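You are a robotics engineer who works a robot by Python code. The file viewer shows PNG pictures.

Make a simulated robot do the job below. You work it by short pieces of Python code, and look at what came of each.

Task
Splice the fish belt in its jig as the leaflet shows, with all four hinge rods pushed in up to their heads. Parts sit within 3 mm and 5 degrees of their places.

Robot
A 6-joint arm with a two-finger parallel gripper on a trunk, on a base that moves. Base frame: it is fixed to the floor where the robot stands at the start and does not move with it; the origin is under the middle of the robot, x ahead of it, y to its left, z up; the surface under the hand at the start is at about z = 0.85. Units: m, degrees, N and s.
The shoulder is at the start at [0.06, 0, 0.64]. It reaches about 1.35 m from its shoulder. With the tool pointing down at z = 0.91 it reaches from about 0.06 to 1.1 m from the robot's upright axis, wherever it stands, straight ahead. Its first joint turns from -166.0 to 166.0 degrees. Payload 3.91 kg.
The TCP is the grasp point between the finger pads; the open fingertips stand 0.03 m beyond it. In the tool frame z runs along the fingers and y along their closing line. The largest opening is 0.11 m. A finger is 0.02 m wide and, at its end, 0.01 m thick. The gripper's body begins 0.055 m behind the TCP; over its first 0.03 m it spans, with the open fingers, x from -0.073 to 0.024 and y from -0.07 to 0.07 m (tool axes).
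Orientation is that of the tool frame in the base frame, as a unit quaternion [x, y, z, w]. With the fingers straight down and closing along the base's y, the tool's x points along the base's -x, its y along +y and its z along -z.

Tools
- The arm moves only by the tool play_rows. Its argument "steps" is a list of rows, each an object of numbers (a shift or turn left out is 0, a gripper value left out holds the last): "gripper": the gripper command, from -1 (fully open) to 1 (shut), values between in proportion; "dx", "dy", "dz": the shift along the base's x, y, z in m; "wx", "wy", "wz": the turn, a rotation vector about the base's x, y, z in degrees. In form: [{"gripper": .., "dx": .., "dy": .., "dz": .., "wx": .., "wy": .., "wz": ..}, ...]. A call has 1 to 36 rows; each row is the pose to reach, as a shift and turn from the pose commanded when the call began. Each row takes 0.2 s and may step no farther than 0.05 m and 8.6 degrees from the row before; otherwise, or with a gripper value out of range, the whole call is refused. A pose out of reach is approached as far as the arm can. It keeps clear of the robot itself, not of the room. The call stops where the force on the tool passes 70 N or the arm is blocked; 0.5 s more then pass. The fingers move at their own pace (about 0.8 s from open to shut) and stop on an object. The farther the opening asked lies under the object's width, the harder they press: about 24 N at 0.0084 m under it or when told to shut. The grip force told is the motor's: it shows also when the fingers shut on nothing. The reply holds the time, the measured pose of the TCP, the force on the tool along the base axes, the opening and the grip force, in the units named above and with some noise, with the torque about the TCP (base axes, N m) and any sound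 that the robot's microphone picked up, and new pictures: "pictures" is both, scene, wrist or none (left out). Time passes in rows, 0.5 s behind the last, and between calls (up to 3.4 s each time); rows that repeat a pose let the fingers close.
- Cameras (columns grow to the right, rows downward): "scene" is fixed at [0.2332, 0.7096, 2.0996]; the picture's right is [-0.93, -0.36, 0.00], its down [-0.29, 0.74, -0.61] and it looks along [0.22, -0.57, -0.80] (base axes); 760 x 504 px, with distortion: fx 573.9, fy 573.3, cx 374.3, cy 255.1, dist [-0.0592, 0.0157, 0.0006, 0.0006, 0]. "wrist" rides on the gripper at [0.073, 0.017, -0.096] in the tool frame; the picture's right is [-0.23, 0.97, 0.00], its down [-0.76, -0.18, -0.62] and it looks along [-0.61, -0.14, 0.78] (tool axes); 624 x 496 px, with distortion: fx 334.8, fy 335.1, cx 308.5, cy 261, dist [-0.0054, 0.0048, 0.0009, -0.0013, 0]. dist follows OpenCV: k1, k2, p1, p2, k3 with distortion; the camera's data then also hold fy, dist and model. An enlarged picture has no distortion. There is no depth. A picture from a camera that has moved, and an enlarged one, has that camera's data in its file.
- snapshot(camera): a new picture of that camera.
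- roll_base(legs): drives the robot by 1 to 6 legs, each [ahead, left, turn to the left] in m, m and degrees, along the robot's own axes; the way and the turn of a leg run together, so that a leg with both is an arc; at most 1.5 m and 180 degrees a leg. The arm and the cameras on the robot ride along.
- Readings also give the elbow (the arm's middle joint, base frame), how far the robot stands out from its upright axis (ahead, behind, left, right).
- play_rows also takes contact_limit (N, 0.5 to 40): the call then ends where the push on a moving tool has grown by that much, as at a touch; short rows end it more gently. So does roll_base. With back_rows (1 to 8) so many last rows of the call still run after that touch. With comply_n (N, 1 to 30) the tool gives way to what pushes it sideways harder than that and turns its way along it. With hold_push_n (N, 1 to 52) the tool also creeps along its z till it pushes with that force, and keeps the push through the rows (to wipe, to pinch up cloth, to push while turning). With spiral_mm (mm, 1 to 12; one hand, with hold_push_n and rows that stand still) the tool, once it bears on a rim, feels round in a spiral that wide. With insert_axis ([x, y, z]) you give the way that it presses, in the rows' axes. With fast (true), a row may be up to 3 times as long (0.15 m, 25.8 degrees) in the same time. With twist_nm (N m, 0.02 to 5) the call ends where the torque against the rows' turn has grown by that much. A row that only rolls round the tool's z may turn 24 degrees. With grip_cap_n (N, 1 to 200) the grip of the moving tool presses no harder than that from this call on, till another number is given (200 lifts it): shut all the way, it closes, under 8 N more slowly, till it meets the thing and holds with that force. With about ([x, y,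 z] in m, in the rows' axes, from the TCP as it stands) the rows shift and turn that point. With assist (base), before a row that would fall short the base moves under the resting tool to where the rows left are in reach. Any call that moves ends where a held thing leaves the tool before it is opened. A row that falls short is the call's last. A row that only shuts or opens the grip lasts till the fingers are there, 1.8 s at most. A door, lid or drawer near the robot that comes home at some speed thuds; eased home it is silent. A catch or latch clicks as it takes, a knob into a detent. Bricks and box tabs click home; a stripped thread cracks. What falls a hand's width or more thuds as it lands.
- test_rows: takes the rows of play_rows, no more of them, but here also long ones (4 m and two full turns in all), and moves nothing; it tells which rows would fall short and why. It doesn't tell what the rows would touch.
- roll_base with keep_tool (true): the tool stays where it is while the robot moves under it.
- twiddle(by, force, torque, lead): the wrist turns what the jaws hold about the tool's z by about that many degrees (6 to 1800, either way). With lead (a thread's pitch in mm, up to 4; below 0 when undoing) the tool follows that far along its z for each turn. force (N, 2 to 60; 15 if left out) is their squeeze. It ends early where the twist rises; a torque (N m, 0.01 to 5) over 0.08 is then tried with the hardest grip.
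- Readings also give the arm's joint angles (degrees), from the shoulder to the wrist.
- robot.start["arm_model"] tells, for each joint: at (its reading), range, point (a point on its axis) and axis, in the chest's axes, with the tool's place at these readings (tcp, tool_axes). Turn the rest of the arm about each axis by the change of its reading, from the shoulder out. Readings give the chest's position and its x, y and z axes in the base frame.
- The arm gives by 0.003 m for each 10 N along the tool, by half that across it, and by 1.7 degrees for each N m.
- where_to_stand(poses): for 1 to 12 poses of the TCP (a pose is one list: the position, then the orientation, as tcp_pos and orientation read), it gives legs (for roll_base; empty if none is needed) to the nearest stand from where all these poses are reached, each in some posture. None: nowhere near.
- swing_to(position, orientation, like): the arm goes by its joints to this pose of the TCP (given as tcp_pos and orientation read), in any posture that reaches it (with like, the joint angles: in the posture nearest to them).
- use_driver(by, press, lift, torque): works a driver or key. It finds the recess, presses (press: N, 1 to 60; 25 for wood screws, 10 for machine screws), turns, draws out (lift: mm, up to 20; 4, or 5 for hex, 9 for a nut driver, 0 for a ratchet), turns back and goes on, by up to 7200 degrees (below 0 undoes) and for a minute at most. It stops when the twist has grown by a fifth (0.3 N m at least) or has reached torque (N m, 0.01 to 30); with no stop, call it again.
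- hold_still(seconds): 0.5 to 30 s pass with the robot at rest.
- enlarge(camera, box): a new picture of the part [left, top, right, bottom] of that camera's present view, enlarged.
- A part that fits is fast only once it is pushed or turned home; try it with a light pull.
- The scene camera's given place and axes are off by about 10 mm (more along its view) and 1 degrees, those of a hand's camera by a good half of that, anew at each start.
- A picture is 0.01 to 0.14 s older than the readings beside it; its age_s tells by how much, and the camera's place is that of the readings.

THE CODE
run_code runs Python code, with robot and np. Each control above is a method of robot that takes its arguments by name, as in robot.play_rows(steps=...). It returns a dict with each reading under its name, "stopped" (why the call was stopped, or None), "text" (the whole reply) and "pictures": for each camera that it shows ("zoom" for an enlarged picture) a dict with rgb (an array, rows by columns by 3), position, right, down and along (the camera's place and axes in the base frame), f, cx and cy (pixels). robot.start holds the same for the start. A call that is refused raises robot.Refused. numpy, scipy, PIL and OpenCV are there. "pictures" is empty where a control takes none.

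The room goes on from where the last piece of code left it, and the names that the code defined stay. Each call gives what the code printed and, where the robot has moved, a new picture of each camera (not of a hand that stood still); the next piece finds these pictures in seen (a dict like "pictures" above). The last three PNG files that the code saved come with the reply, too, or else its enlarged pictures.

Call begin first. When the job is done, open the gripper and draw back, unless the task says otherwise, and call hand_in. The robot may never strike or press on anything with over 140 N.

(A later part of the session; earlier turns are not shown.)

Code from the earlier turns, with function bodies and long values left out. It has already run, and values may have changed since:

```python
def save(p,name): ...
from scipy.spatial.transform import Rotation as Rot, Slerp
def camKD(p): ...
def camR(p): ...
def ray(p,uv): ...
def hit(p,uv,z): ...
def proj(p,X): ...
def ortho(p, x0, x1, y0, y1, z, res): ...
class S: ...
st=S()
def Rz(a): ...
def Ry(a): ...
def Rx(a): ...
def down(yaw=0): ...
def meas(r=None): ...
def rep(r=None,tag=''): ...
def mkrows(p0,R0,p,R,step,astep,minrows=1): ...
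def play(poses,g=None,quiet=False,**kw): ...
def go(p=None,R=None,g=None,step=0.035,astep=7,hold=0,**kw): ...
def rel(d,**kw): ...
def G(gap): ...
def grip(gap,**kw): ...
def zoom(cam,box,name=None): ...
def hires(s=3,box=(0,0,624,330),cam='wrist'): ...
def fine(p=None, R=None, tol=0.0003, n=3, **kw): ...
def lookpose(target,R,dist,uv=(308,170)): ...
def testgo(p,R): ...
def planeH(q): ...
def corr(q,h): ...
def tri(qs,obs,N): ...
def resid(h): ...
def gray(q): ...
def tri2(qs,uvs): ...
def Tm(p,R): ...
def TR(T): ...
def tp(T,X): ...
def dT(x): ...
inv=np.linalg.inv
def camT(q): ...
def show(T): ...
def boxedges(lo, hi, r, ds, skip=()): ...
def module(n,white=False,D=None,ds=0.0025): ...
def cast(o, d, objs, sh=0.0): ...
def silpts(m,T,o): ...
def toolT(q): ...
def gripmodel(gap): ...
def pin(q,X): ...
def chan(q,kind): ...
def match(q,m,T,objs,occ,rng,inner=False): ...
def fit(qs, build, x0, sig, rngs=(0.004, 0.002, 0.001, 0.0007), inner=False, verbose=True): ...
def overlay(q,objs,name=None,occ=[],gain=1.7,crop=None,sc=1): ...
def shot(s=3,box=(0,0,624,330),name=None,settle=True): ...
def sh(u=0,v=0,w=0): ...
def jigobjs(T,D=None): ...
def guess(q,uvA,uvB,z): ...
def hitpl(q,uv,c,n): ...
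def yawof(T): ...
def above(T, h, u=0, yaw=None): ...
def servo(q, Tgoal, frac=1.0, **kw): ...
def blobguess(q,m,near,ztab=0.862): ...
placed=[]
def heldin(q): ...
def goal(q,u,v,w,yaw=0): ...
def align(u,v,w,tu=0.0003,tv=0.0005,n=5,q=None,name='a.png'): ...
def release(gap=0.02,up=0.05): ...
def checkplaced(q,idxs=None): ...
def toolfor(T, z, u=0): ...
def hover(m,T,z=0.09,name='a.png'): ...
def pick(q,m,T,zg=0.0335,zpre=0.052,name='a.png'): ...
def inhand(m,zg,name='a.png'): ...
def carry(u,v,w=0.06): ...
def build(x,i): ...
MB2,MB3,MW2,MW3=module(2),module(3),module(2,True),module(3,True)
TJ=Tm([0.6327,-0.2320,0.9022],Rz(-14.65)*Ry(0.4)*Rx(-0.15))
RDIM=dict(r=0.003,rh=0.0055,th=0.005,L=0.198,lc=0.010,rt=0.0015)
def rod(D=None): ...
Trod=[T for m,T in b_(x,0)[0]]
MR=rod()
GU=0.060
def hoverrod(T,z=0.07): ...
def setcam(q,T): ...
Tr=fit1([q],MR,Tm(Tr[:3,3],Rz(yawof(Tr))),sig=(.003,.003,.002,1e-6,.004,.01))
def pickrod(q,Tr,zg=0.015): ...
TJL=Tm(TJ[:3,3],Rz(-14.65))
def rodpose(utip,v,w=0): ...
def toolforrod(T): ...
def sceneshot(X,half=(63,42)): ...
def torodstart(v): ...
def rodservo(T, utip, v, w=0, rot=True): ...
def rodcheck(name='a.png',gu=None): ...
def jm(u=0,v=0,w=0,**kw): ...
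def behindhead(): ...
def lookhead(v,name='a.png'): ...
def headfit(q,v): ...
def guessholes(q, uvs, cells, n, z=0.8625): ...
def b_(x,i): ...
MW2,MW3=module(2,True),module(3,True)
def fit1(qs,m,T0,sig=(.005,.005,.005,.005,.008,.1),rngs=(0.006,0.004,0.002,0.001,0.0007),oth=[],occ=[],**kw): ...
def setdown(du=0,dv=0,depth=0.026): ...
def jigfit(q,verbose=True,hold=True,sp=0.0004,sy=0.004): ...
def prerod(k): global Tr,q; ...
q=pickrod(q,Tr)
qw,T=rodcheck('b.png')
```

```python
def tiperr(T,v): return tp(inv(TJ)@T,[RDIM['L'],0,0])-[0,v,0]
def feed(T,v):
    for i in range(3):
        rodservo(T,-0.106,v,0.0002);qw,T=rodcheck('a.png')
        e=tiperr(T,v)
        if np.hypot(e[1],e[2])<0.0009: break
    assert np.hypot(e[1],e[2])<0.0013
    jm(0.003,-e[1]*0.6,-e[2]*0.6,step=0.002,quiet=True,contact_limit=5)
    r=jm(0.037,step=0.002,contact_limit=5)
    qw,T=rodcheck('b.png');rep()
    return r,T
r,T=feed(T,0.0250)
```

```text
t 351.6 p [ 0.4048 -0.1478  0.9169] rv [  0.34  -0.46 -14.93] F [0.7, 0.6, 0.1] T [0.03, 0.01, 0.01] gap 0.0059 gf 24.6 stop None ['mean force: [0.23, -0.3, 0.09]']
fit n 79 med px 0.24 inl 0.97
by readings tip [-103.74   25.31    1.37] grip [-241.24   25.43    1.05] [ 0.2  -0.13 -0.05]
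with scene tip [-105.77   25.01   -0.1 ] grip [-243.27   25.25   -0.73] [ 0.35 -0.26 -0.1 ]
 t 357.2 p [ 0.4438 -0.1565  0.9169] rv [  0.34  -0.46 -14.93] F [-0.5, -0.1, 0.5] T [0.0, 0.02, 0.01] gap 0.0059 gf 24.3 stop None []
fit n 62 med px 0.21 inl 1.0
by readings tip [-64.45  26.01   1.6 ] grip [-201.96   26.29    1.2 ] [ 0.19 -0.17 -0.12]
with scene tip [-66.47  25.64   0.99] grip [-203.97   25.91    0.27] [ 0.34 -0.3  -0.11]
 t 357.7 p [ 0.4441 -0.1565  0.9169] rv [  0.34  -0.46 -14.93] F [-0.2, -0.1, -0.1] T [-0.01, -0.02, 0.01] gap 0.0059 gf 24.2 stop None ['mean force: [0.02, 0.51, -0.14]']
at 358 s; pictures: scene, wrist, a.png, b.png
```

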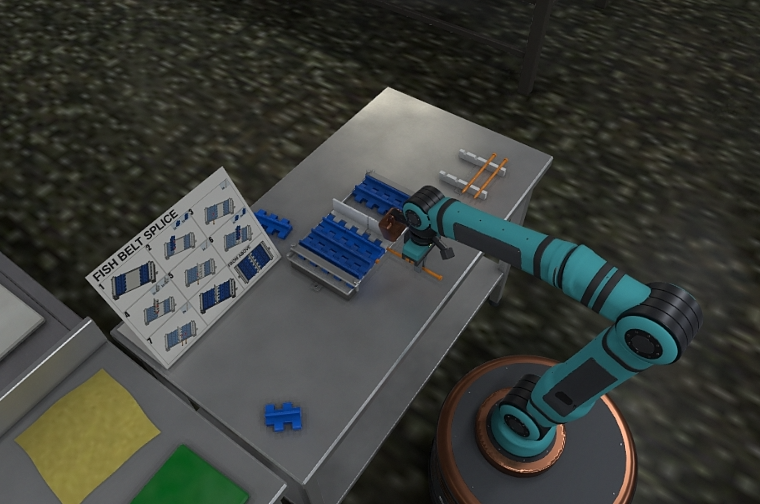

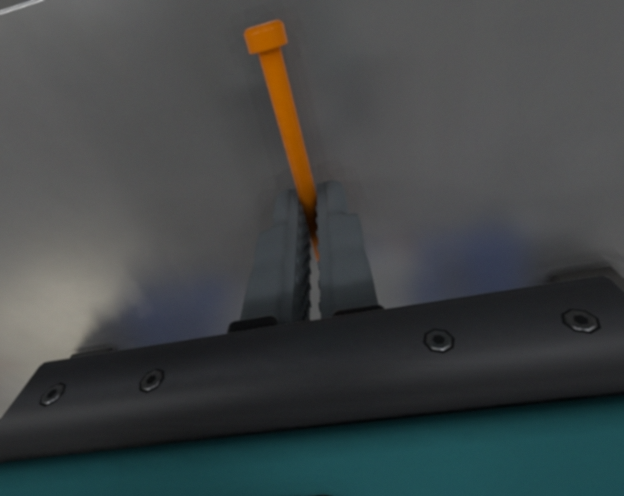

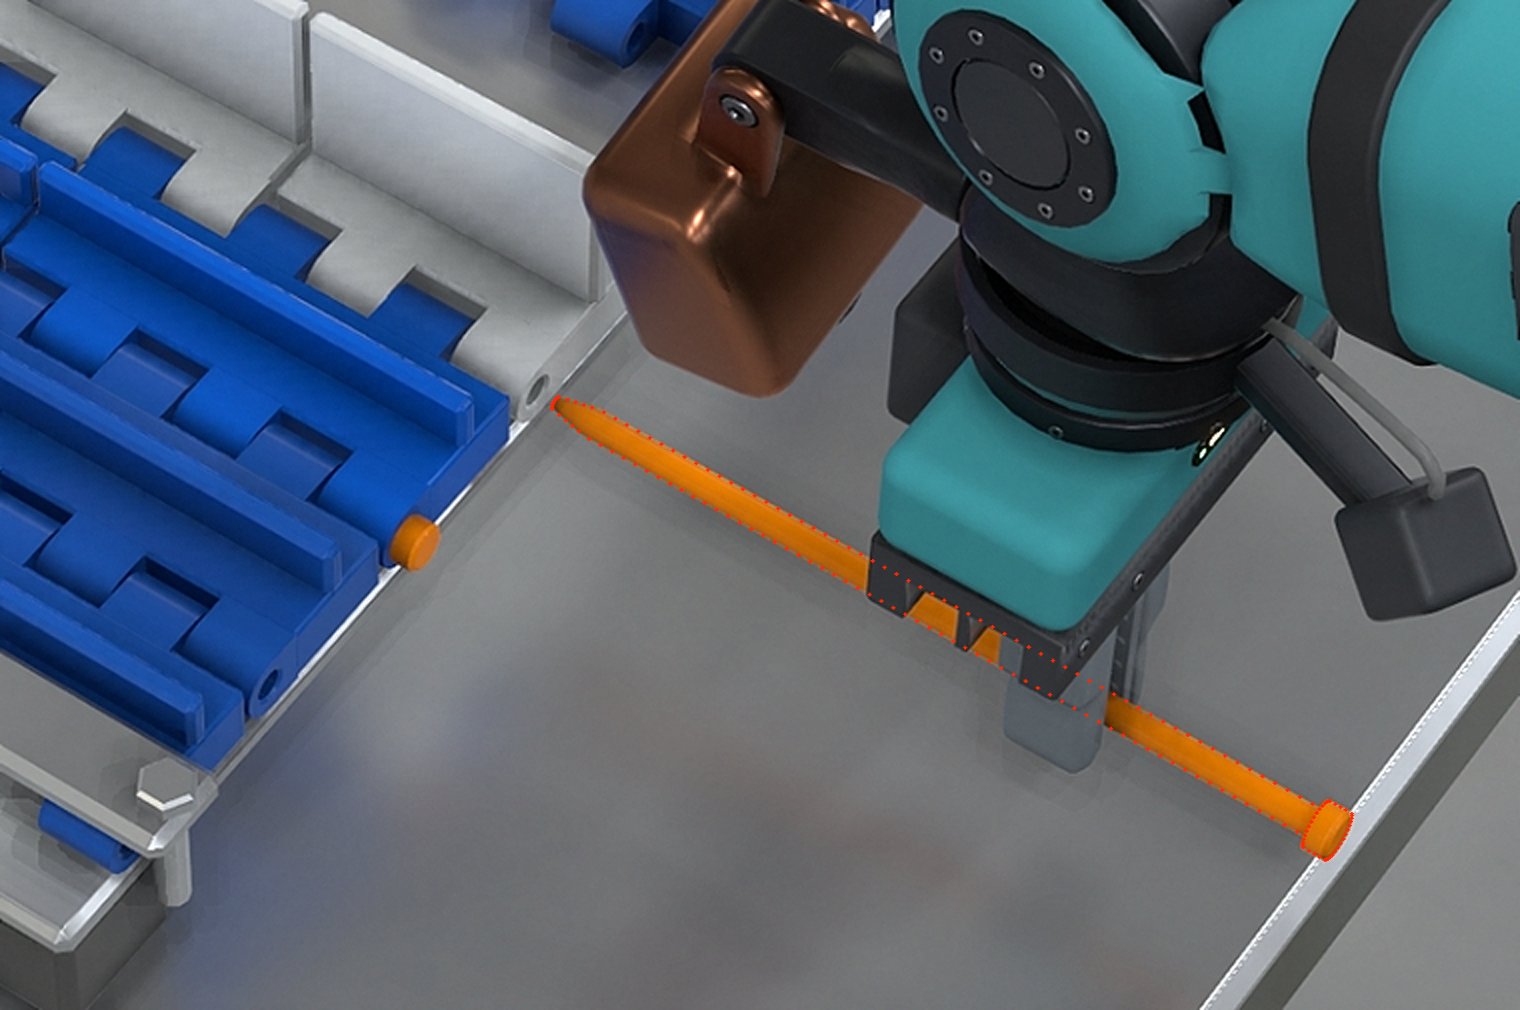

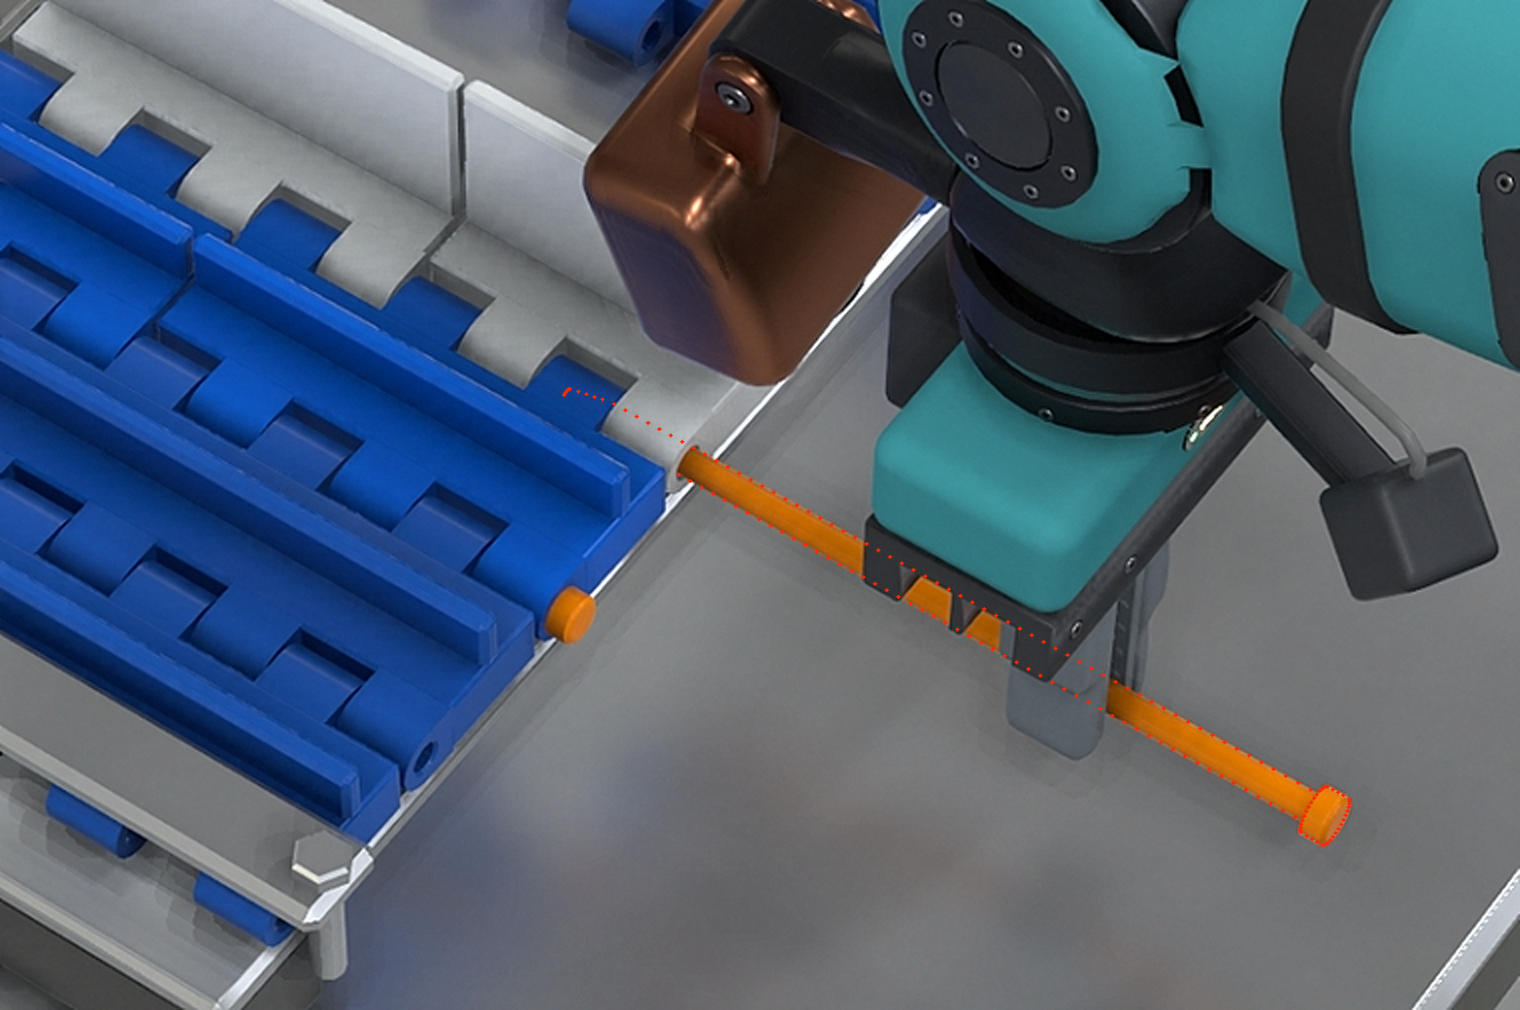

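```python
def feed2(T,v):
    Tl=inv(TJ)@T;g=tp(Tl,[GU,0,0]);m_=tp(Tl,[0.14,0,0]);tot=-0.120-g[0]
    r=jm(0.040,-(m_[1]-v)*0.7,-m_[2]*0.7-0.0003,step=0.003,contact_limit=6)
    if not r['stopped']: r=jm(tot-0.040,0,-0.0002,step=0.003,contact_limit=6)
    qw,T=rodcheck();rep();return r,T
r,T=feed2(T,0.025)
```

```text
t 361.0 p [ 0.4816 -0.1683  0.9177] rv [  0.34  -0.57 -14.93] F [1.0, 0.2, 0.5] T [-0.01, -0.07, 0.0] gap 0.0059 gf 24.3 stop None []
 t 364.4 p [ 0.5238 -0.1795  0.9176] rv [  0.34  -0.46 -15.06] F [-1.5, 0.0, 3.4] T [-0.03, 0.03, -0.05] gap 0.0059 gf 24.2 stop None []
fit n 62 med px 0.18 inl 1.0
by readings tip [18.97 25.75  1.79] grip [-118.54   26.12    1.4 ] [ 0.18 -0.16 -0.15]
with scene tip [17.07 25.61  1.87] grip [-120.43   25.98    0.72] [ 0.33 -0.48 -0.16]
 t 364.9 p [ 0.5239 -0.1795  0.9175] rv [  0.34  -0.46 -15.06] F [-2.0, 0.6, 3.0] T [0.0, 0.01, -0.01] gap 0.0059 gf 23.7 stop None ['mean force: [-1.67, -0.94, 3.42]']
at 365 s; pictures: scene, wrist, a.png
```

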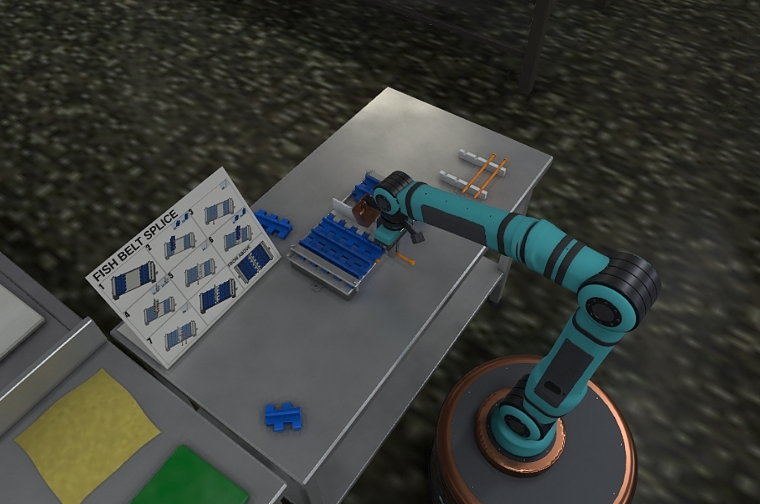

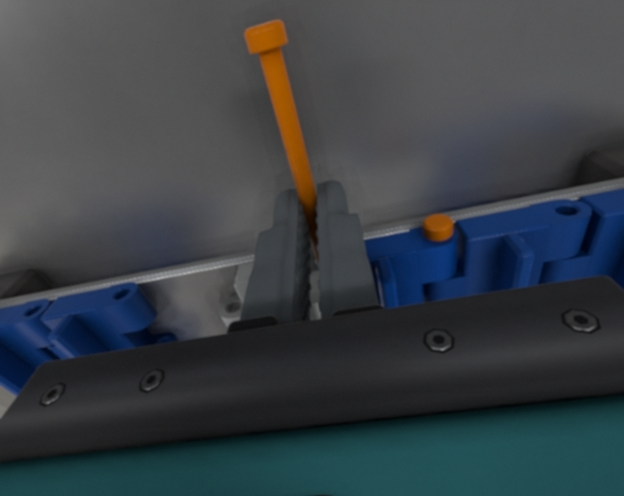

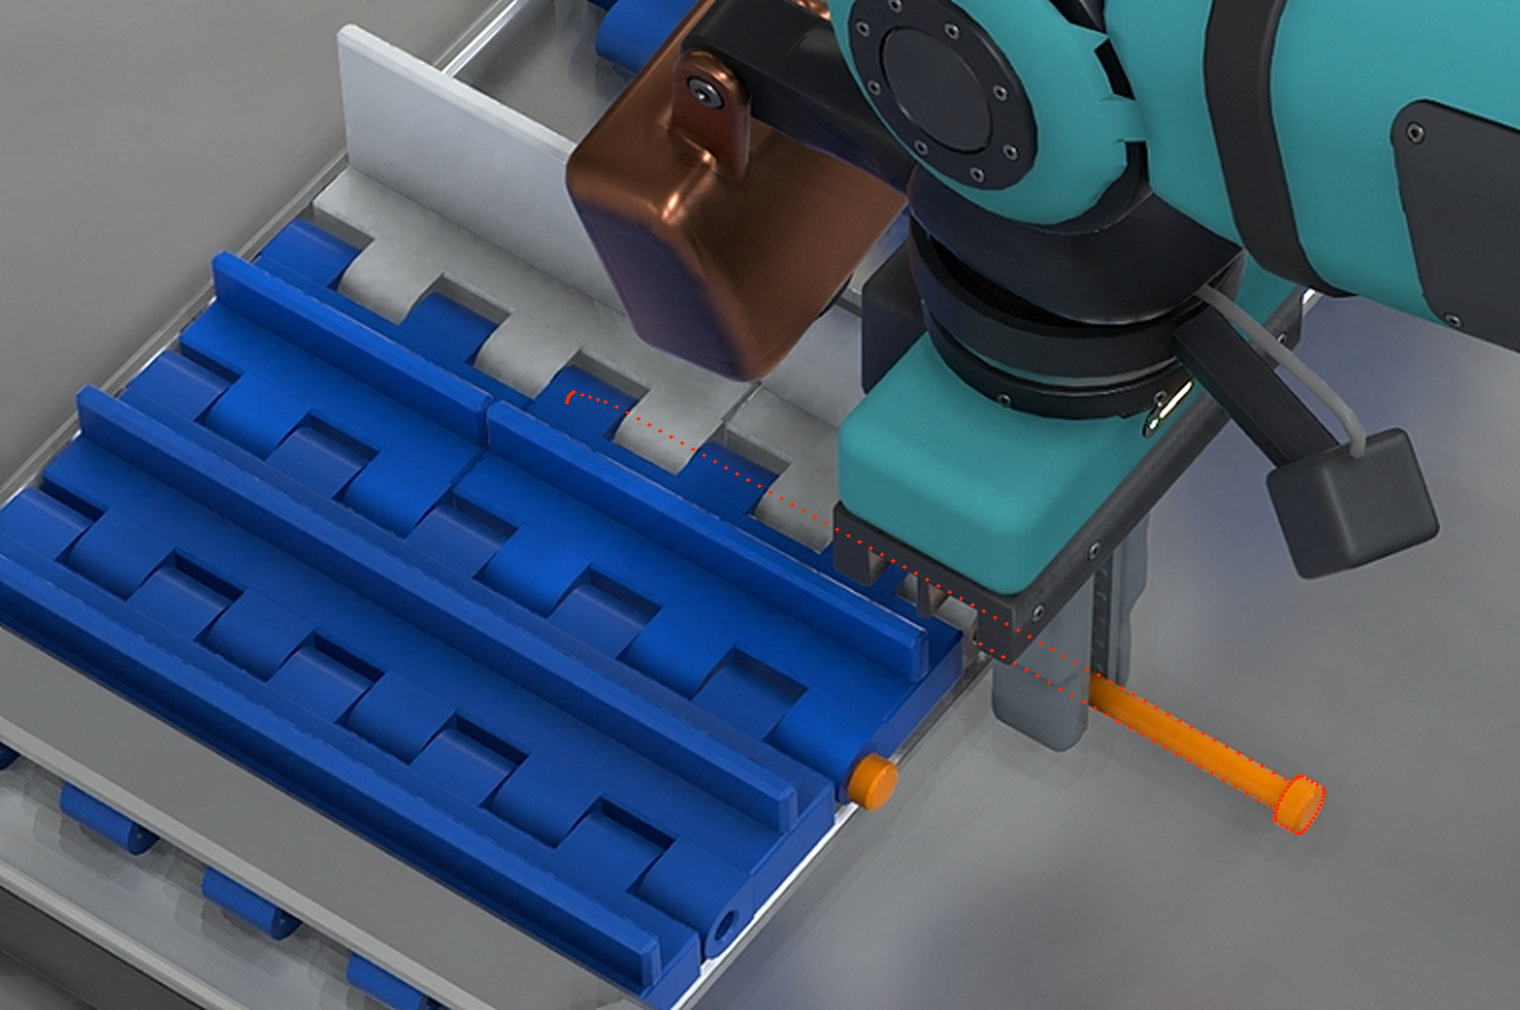

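```python
def pushhome(v):
    behindhead()
    p0=meas()[0]
    r=jm(0.075,step=0.003,contact_limit=8)
    if not r['stopped']: r=jm(0.024,step=0.001,contact_limit=8)
    print('travel',(meas()[0]-p0)@TJL[:3,:3],'tcp in jig',tp(inv(TJL),meas()[0]))
    return r
def overview(v=0.0,u=-0.045,w=0.11,name='a.png',**kw):
    go([st.p[0],st.p[1],TJL[2,3]+w],step=0.015,quiet=True)
    go(tp(TJL,[u,v,w]),down(-14.65),g=G(0.11),step=0.015,hold=2,quiet=True)
    q=shot(3);jigfit(q,sp=0.001);overlay(q,q['objs'],name,gain=1.3);return q
r=pushhome(0.025)
jm(-0.02,step=0.005,quiet=True)
q=overview(0.0,-0.055,0.12)
```

```text
t 371.3 p [ 0.4391 -0.1572  0.9161] rv [  0.34  -0.46 -14.93] F [-0.2, 0.1, 0.6] T [0.0, -0.01, 0.02] gap 0.0 gf 19.3 stop None ['mean force: [-0.29, -0.09, -0.11]']
 t 377.0 p [ 0.5124 -0.1768  0.9153] rv [  0.34  -0.46 -14.93] F [0.3, -0.2, 0.6] T [0.0, -0.01, -0.04] gap 0.0 gf 19.4 stop None []
 t 381.7 p [ 0.5286 -0.1808  0.9155] rv [  0.34  -0.34 -14.93] F [-3.9, 2.0, -0.1] T [0.03, 0.08, -0.02] gap 0.0 gf 19.1 stop stopped in row 21: the force on the tool changed by as much as was asked; the commanded pose now lies on the row's line, as far along as the tool got []
travel [ 0.0926 -0.0002 -0.0006] tcp in jig [-0.1137  0.0232  0.0133]
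fit n 296 med px 0.22 inl 0.96
jig [ 633.17 -233.12  902.77] mm, rpy [ -0.21   0.28 -14.63] sd [0.04 0.06 0.16] [0.07 0.06 0.02]
   placed [[59.77, 50.73, 0.03], [-39.17, 49.93, 0.04], [40.41, 0.02, 0.09], [-61.3, -0.25, -0.24]]
at 387 s; pictures: scene, wrist, a.png
```

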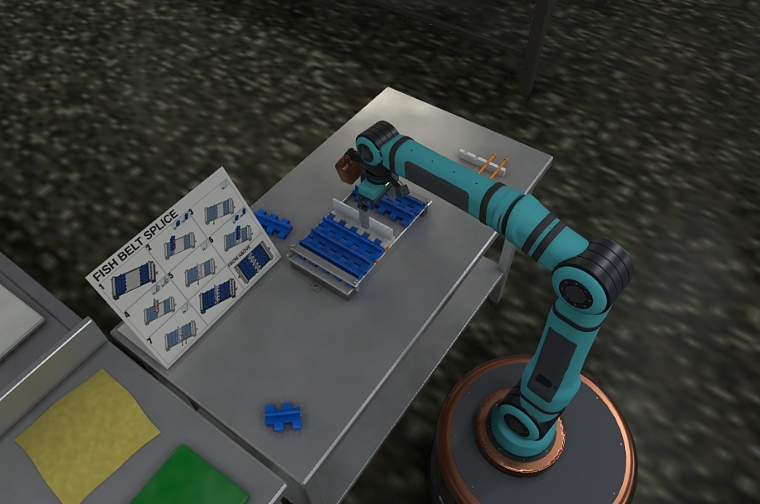

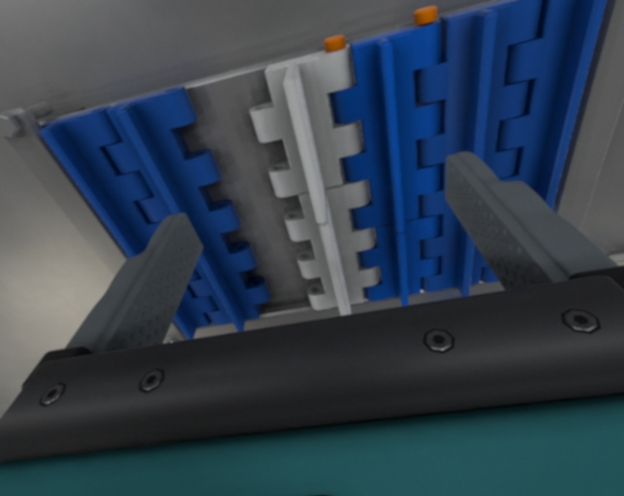

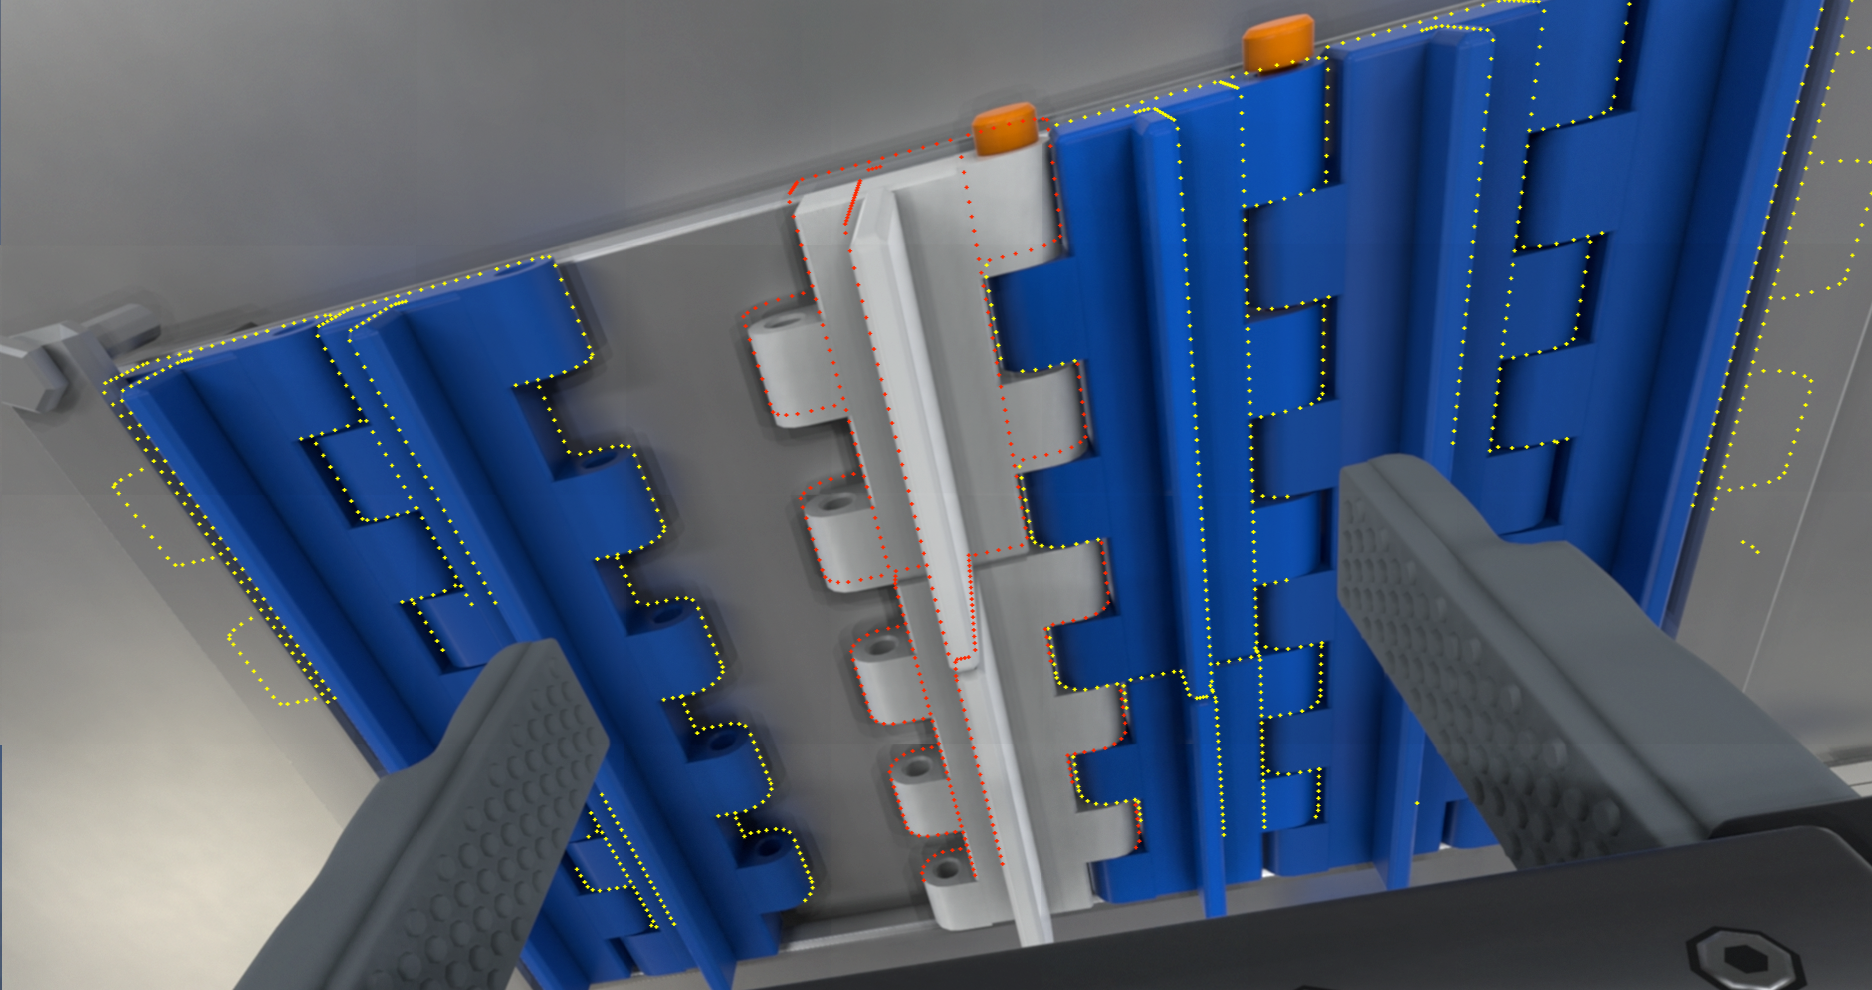

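```python
placed[:]=[(MB2,sh(0.0602,0.0502,0)),(MB3,sh(-0.0392,0.0500,0)),(MW3,sh(0.0406,0.0,0)),(MW2,sh(-0.0586,0,0))]
jigfit(q,sp=0.001);overlay(q,q['objs'],'a.png',gain=1.3,crop=(450,0,1400,990))
placed[:]=q['pl']
```

```text
fit n 296 med px 0.18 inl 0.95
jig [ 633.16 -233.1   902.83] mm, rpy [ -0.18   0.3  -14.63] sd [0.04 0.06 0.16] [0.07 0.06 0.02]
   placed [[60.2, 50.2, 0.0], [-39.16, 50.61, 0.05], [40.46, -0.04, -0.05], [-58.62, -0.25, -0.25]]
at 387 s; pictures: a.png
```

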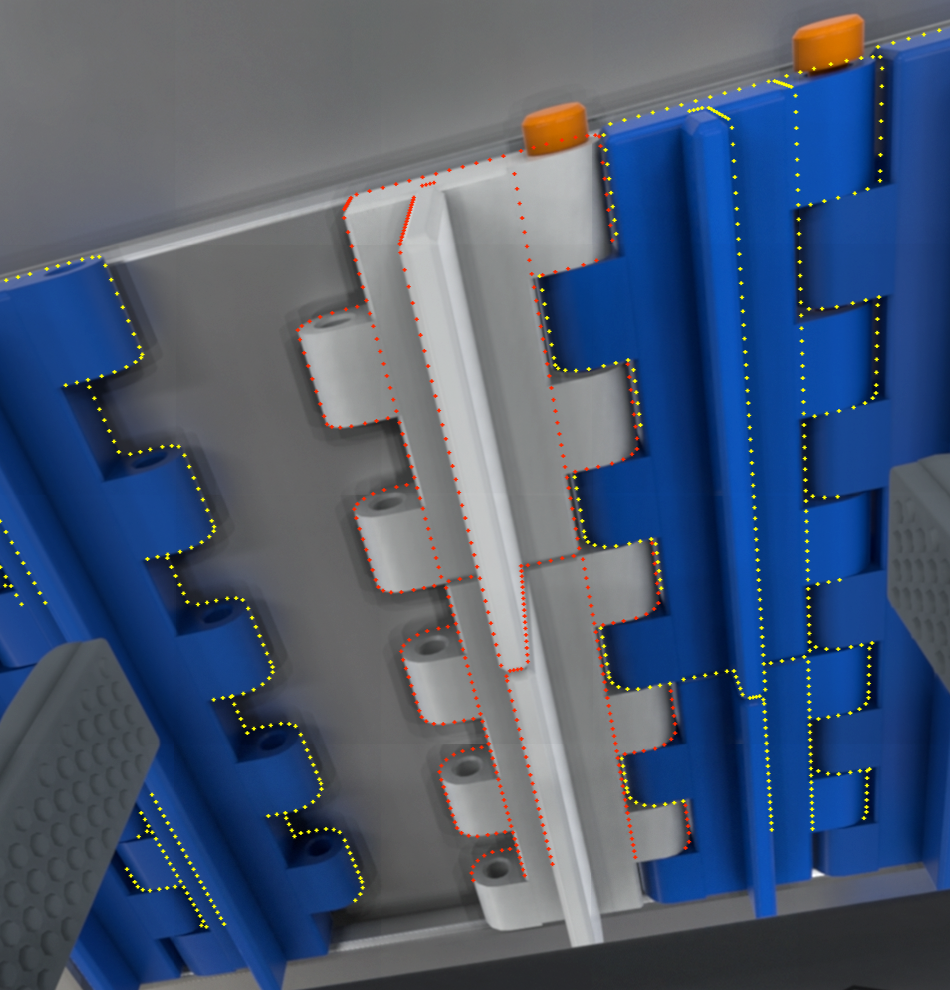

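```python
def tooljig(q,Tl,z): return q['TJ']@Tl@inv(Tm([0,0.00145,z],Rot.from_euler('xyz',[179.9,-0.6,179.8],degrees=True)))
Tl=placed[3][1]
servo(q,tooljig(q,sh(Tl[0,3],-0.0001,0),0.088),g=G(0.02),step=0.008,quiet=True)
q=shot(3);jigfit(q)
r=servo(q,tooljig(q,sh(Tl[0,3],-0.0001,0),0.055),step=0.004,contact_limit=4)
q=shot(3);jigfit(q);print('white in tool',show(inv(toolT(q))@q['TJ']@q['pl'][3][1]))
overlay(q,q['objs'],'a.png',gain=1.3)
```

```text
fit n 209 med px 0.15 inl 0.92
jig [ 633.42 -233.15  902.42] mm, rpy [ -0.02   0.38 -14.68] sd [0.04 0.09 0.19] [0.06 0.06 0.01]
   placed [[60.2, 50.2, 0.0], [-39.11, 50.61, 0.07], [40.43, -0.08, -0.08], [-58.61, -0.21, -0.34]]
 t 391.6 p [ 0.5738 -0.2207  0.9587] rv [  0.    -0.34 -15.06] F [0.3, 0.6, -0.8] T [0.0, 0.0, 0.03] gap 0.02 gf 0.0 stop None ['mean force: [-0.06, -0.08, -0.21]']
fit n 155 med px 0.18 inl 0.9
jig [ 633.35 -232.06  903.75] mm, rpy [ -0.07   0.44 -14.65] sd [0.04 0.11 0.21] [0.06 0.07 0.02]
   placed [[60.2, 50.2, 0.0], [-39.13, 50.64, 0.12], [40.43, -0.02, -0.06], [-58.61, -0.18, -0.35]]
white in tool [-0.44  3.18 55.39] mm, rpy [-180.     -0.65  179.89]
at 392 s; pictures: scene, wrist, a.png
```

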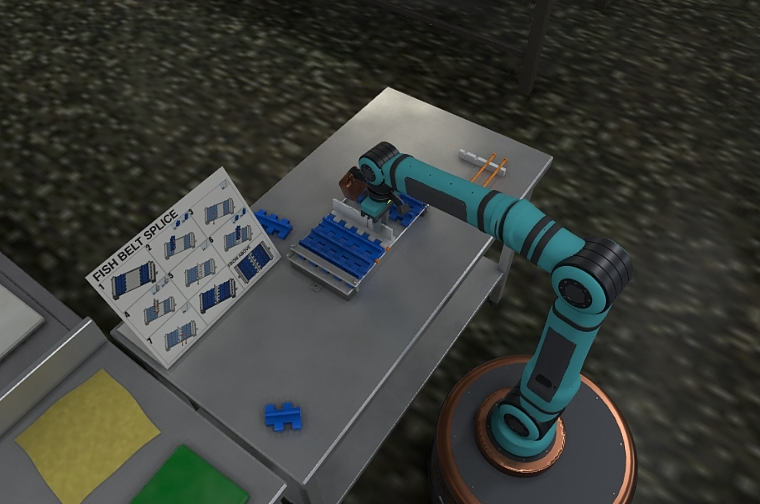

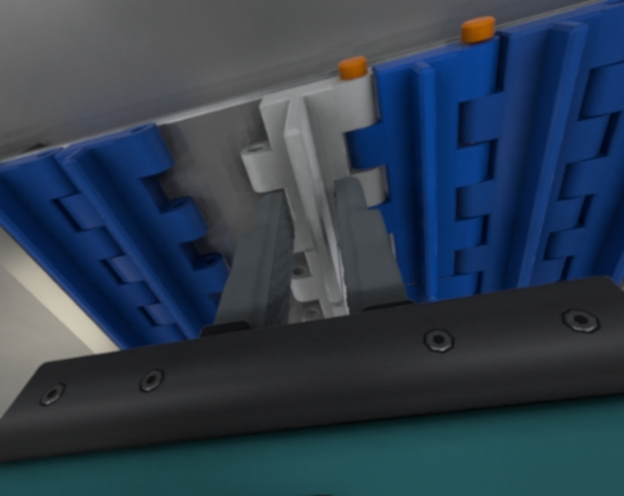

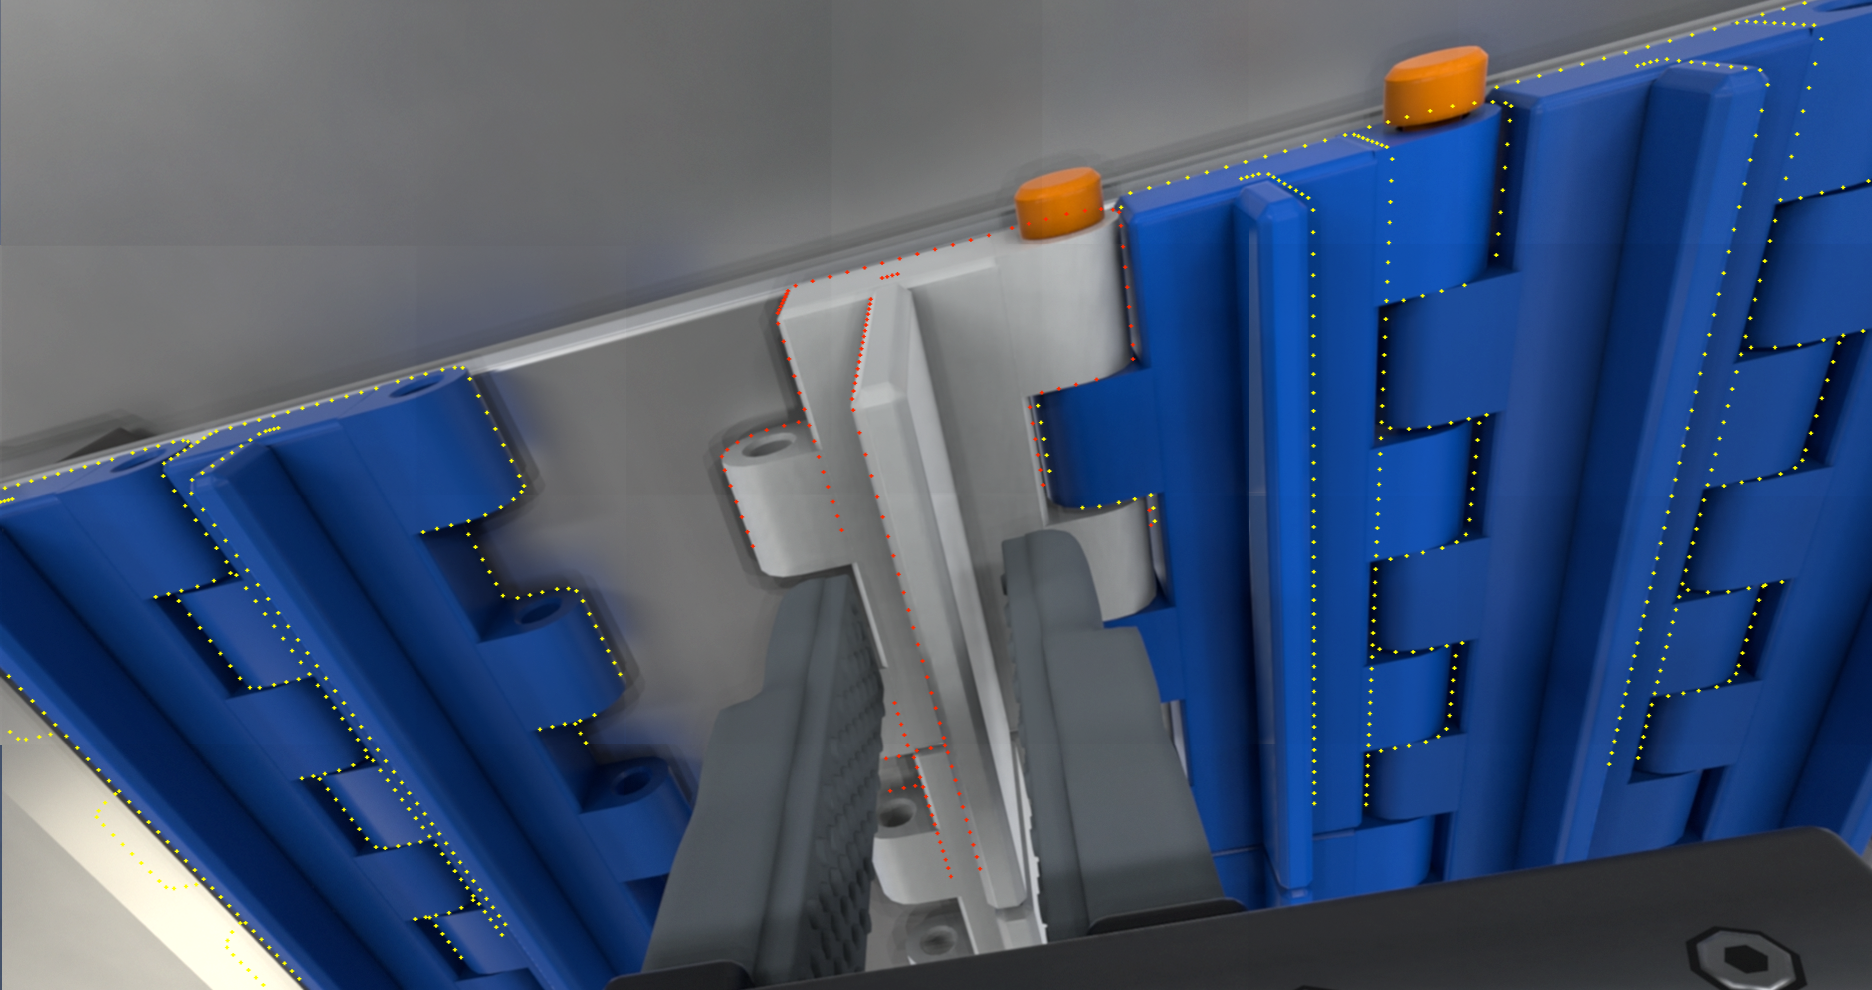

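```python
placed[1]=(MB3,sh(-0.0391,0.0500,0))
jm(0,0.0016,0,hold=2,quiet=True)
q=shot(3);jigfit(q,verbose=False);Hh=inv(toolT(q))@q['TJ']@q['pl'][3][1];print('white in tool',show(Hh))
if abs(Hh[1,3]-0.00145)>0.0006:
    jm(0,(Hh[1,3]-0.00145)*0.8,0,hold=2,quiet=True)
play([(st.p,st.R)]*7,g=1,grip_cap_n=10)
q=shot(3);jigfit(q,verbose=False)
for i in range(3):
    e=q['pl'][3][1][0,3]+0.0599
    if abs(e)<0.0004: break
    jm(-e*0.9,0,0,hold=2,step=0.0007,contact_limit=5)
    placed[3]=(MW2,q['pl'][3][1]@sh(-e*0.7))
    q=shot(3);jigfit(q,verbose=False,sp=0.001)
overlay(q,q['objs'],'a.png',gain=1.3)
```

```text
placed [[60.2, 50.2, 0.0], [-39.11, 50.02, 0.06], [40.46, -0.01, -0.06], [-58.61, -0.19, -0.36]]
white in tool [-0.55  1.61 55.14] mm, rpy [179.96  -0.63 179.91]
 t 395.7 p [ 0.575  -0.2173  0.9586] rv [  0.11  -0.46 -14.82] F [-1.1, 0.0, 0.3] T [-0.02, -0.03, 0.01] gap 0.0055 gf 8.7 stop None ['mean force: [-0.21, -0.04, 0.21]']
   placed [[60.2, 50.2, 0.0], [-39.12, 50.02, 0.07], [40.46, -0.04, -0.05], [-58.62, -0.18, -0.21]]
 t 397.2 p [ 0.5739 -0.2192  0.9584] rv [  0.11  -0.46 -14.82] F [0.6, 0.2, 0.9] T [-0.03, -0.06, 0.0] gap 0.0055 gf 8.5 stop None ['mean force: [0.14, -0.16, -0.5]']
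   placed [[60.2, 50.2, 0.0], [-39.19, 50.21, 0.07], [40.46, -0.04, -0.05], [-59.84, -0.88, -0.1]]
at 398 s; pictures: scene, wrist, a.png
```

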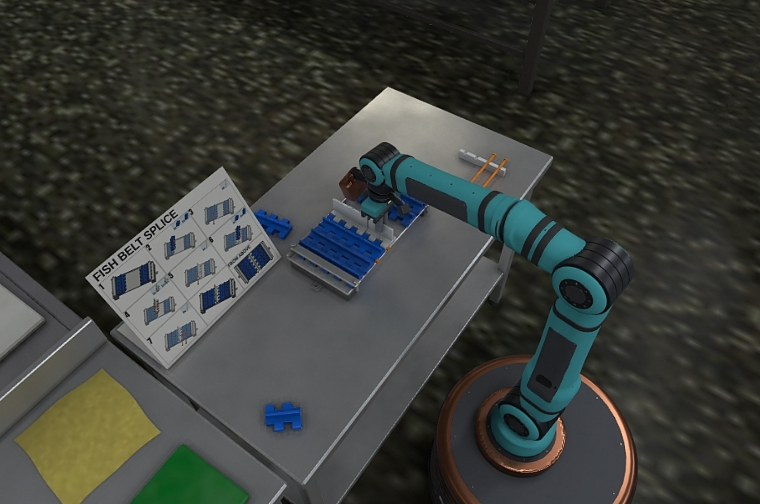

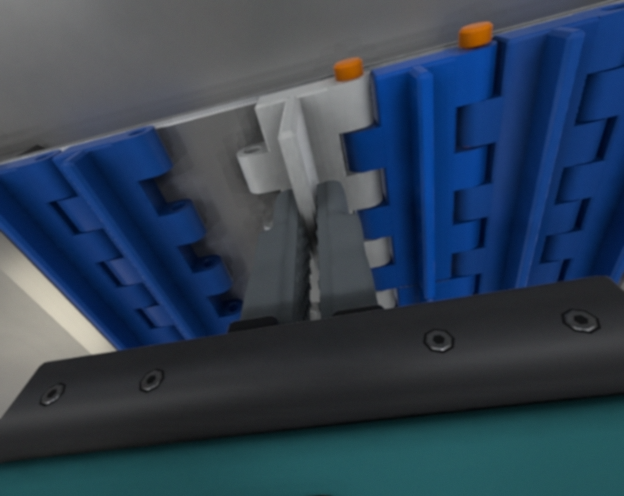

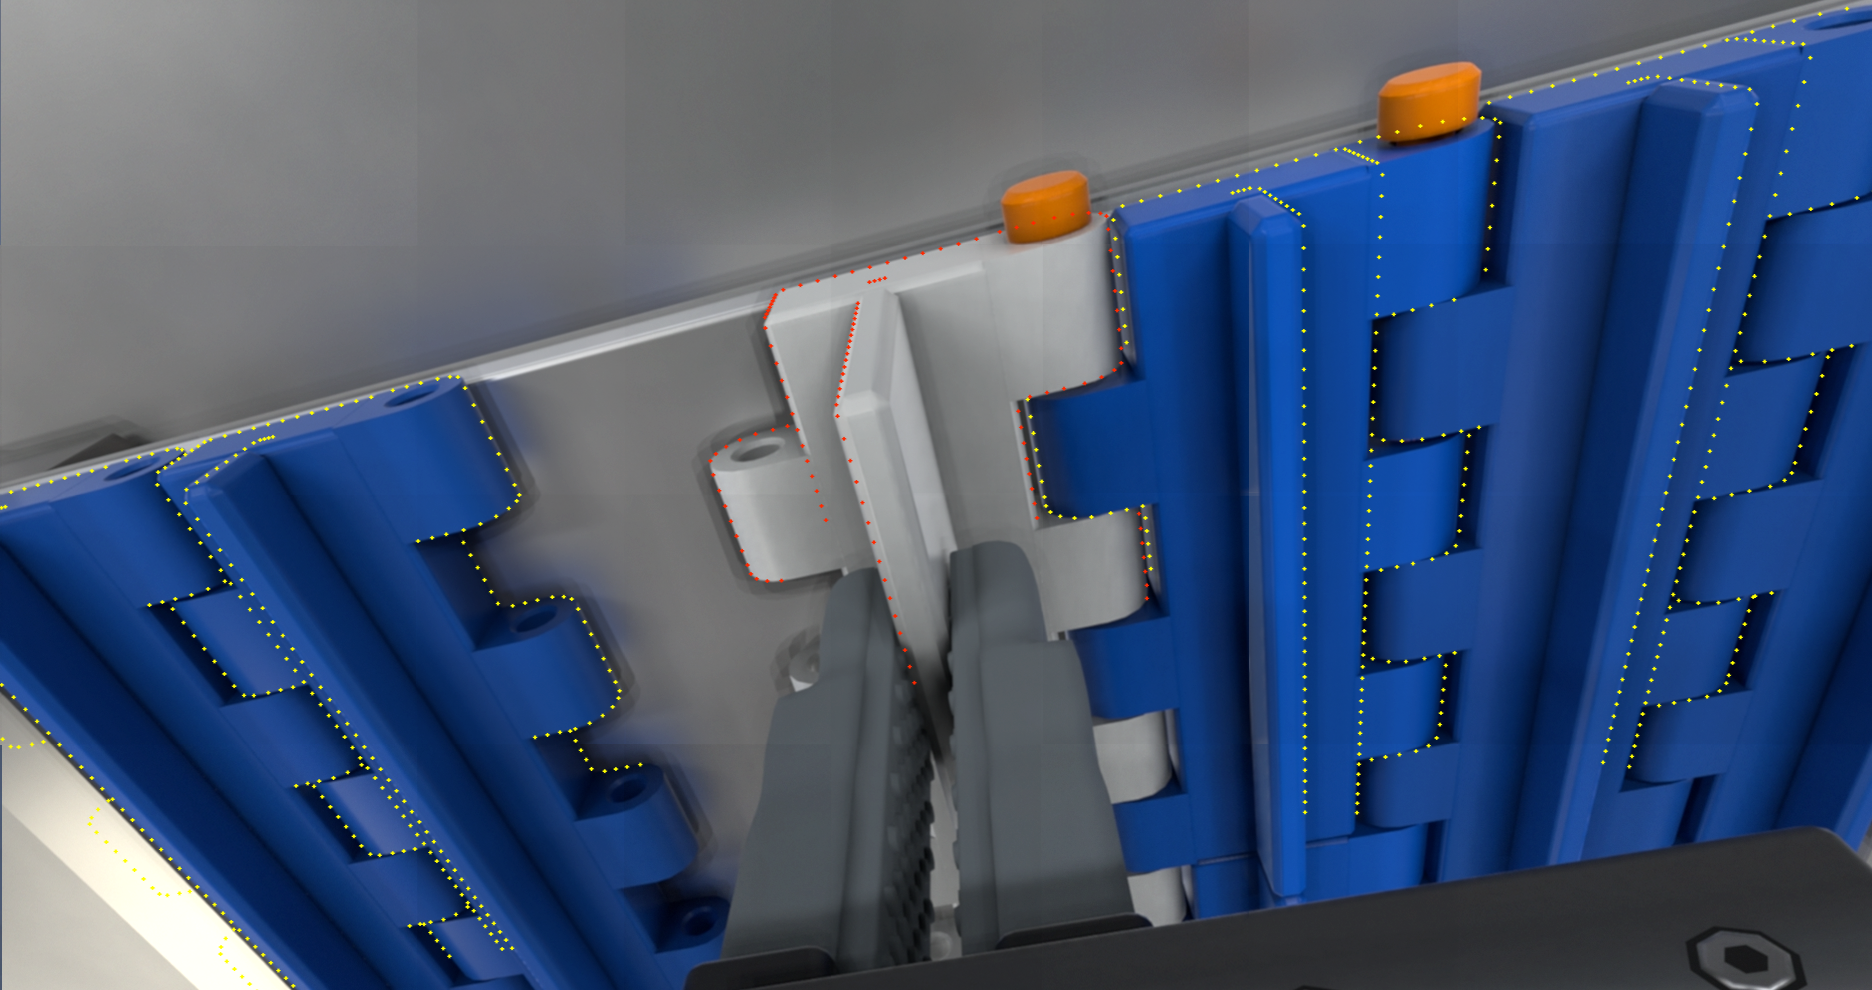

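```python
for i in range(4):
    P=q['pl'][3][1];eu=P[0,3]+0.0599;ev=P[1,3]-0.0001
    if abs(eu)<0.0005 and abs(ev)<0.00035: break
    jm(-eu*0.8,-ev,0,hold=2,step=0.0007,contact_limit=5)
    placed[3]=(MW2,P@sh(-eu*0.5,-ev*0.5))
    q=shot(3);jigfit(q,verbose=False,sp=0.001)
placed[3]=q['pl'][3]
overlay(q,q['objs'],'a.png',gain=1.3)
```

```text
t 399.4 p [ 0.5754 -0.217   0.9593] rv [  0.11  -0.46 -14.82] F [-0.6, -0.6, 0.0] T [-0.04, 0.0, 0.0] gap 0.0055 gf 8.2 stop None ['mean force: [0.04, -0.06, -0.18]']
   placed [[60.2, 50.2, 0.0], [-39.28, 50.23, 0.0], [40.46, -0.04, -0.05], [-59.88, 1.11, -0.03]]
 t 400.9 p [ 0.5737 -0.2178  0.9593] rv [  0.11  -0.46 -14.82] F [0.1, 0.3, 0.6] T [-0.03, 0.03, 0.01] gap 0.0055 gf 9.1 stop None ['mean force: [0.37, 0.01, 0.03]']
   placed [[60.2, 50.2, 0.0], [-39.25, 50.21, 0.05], [40.46, -0.04, -0.05], [-59.71, 0.41, -0.0]]
at 401 s; pictures: scene, wrist, a.png
```

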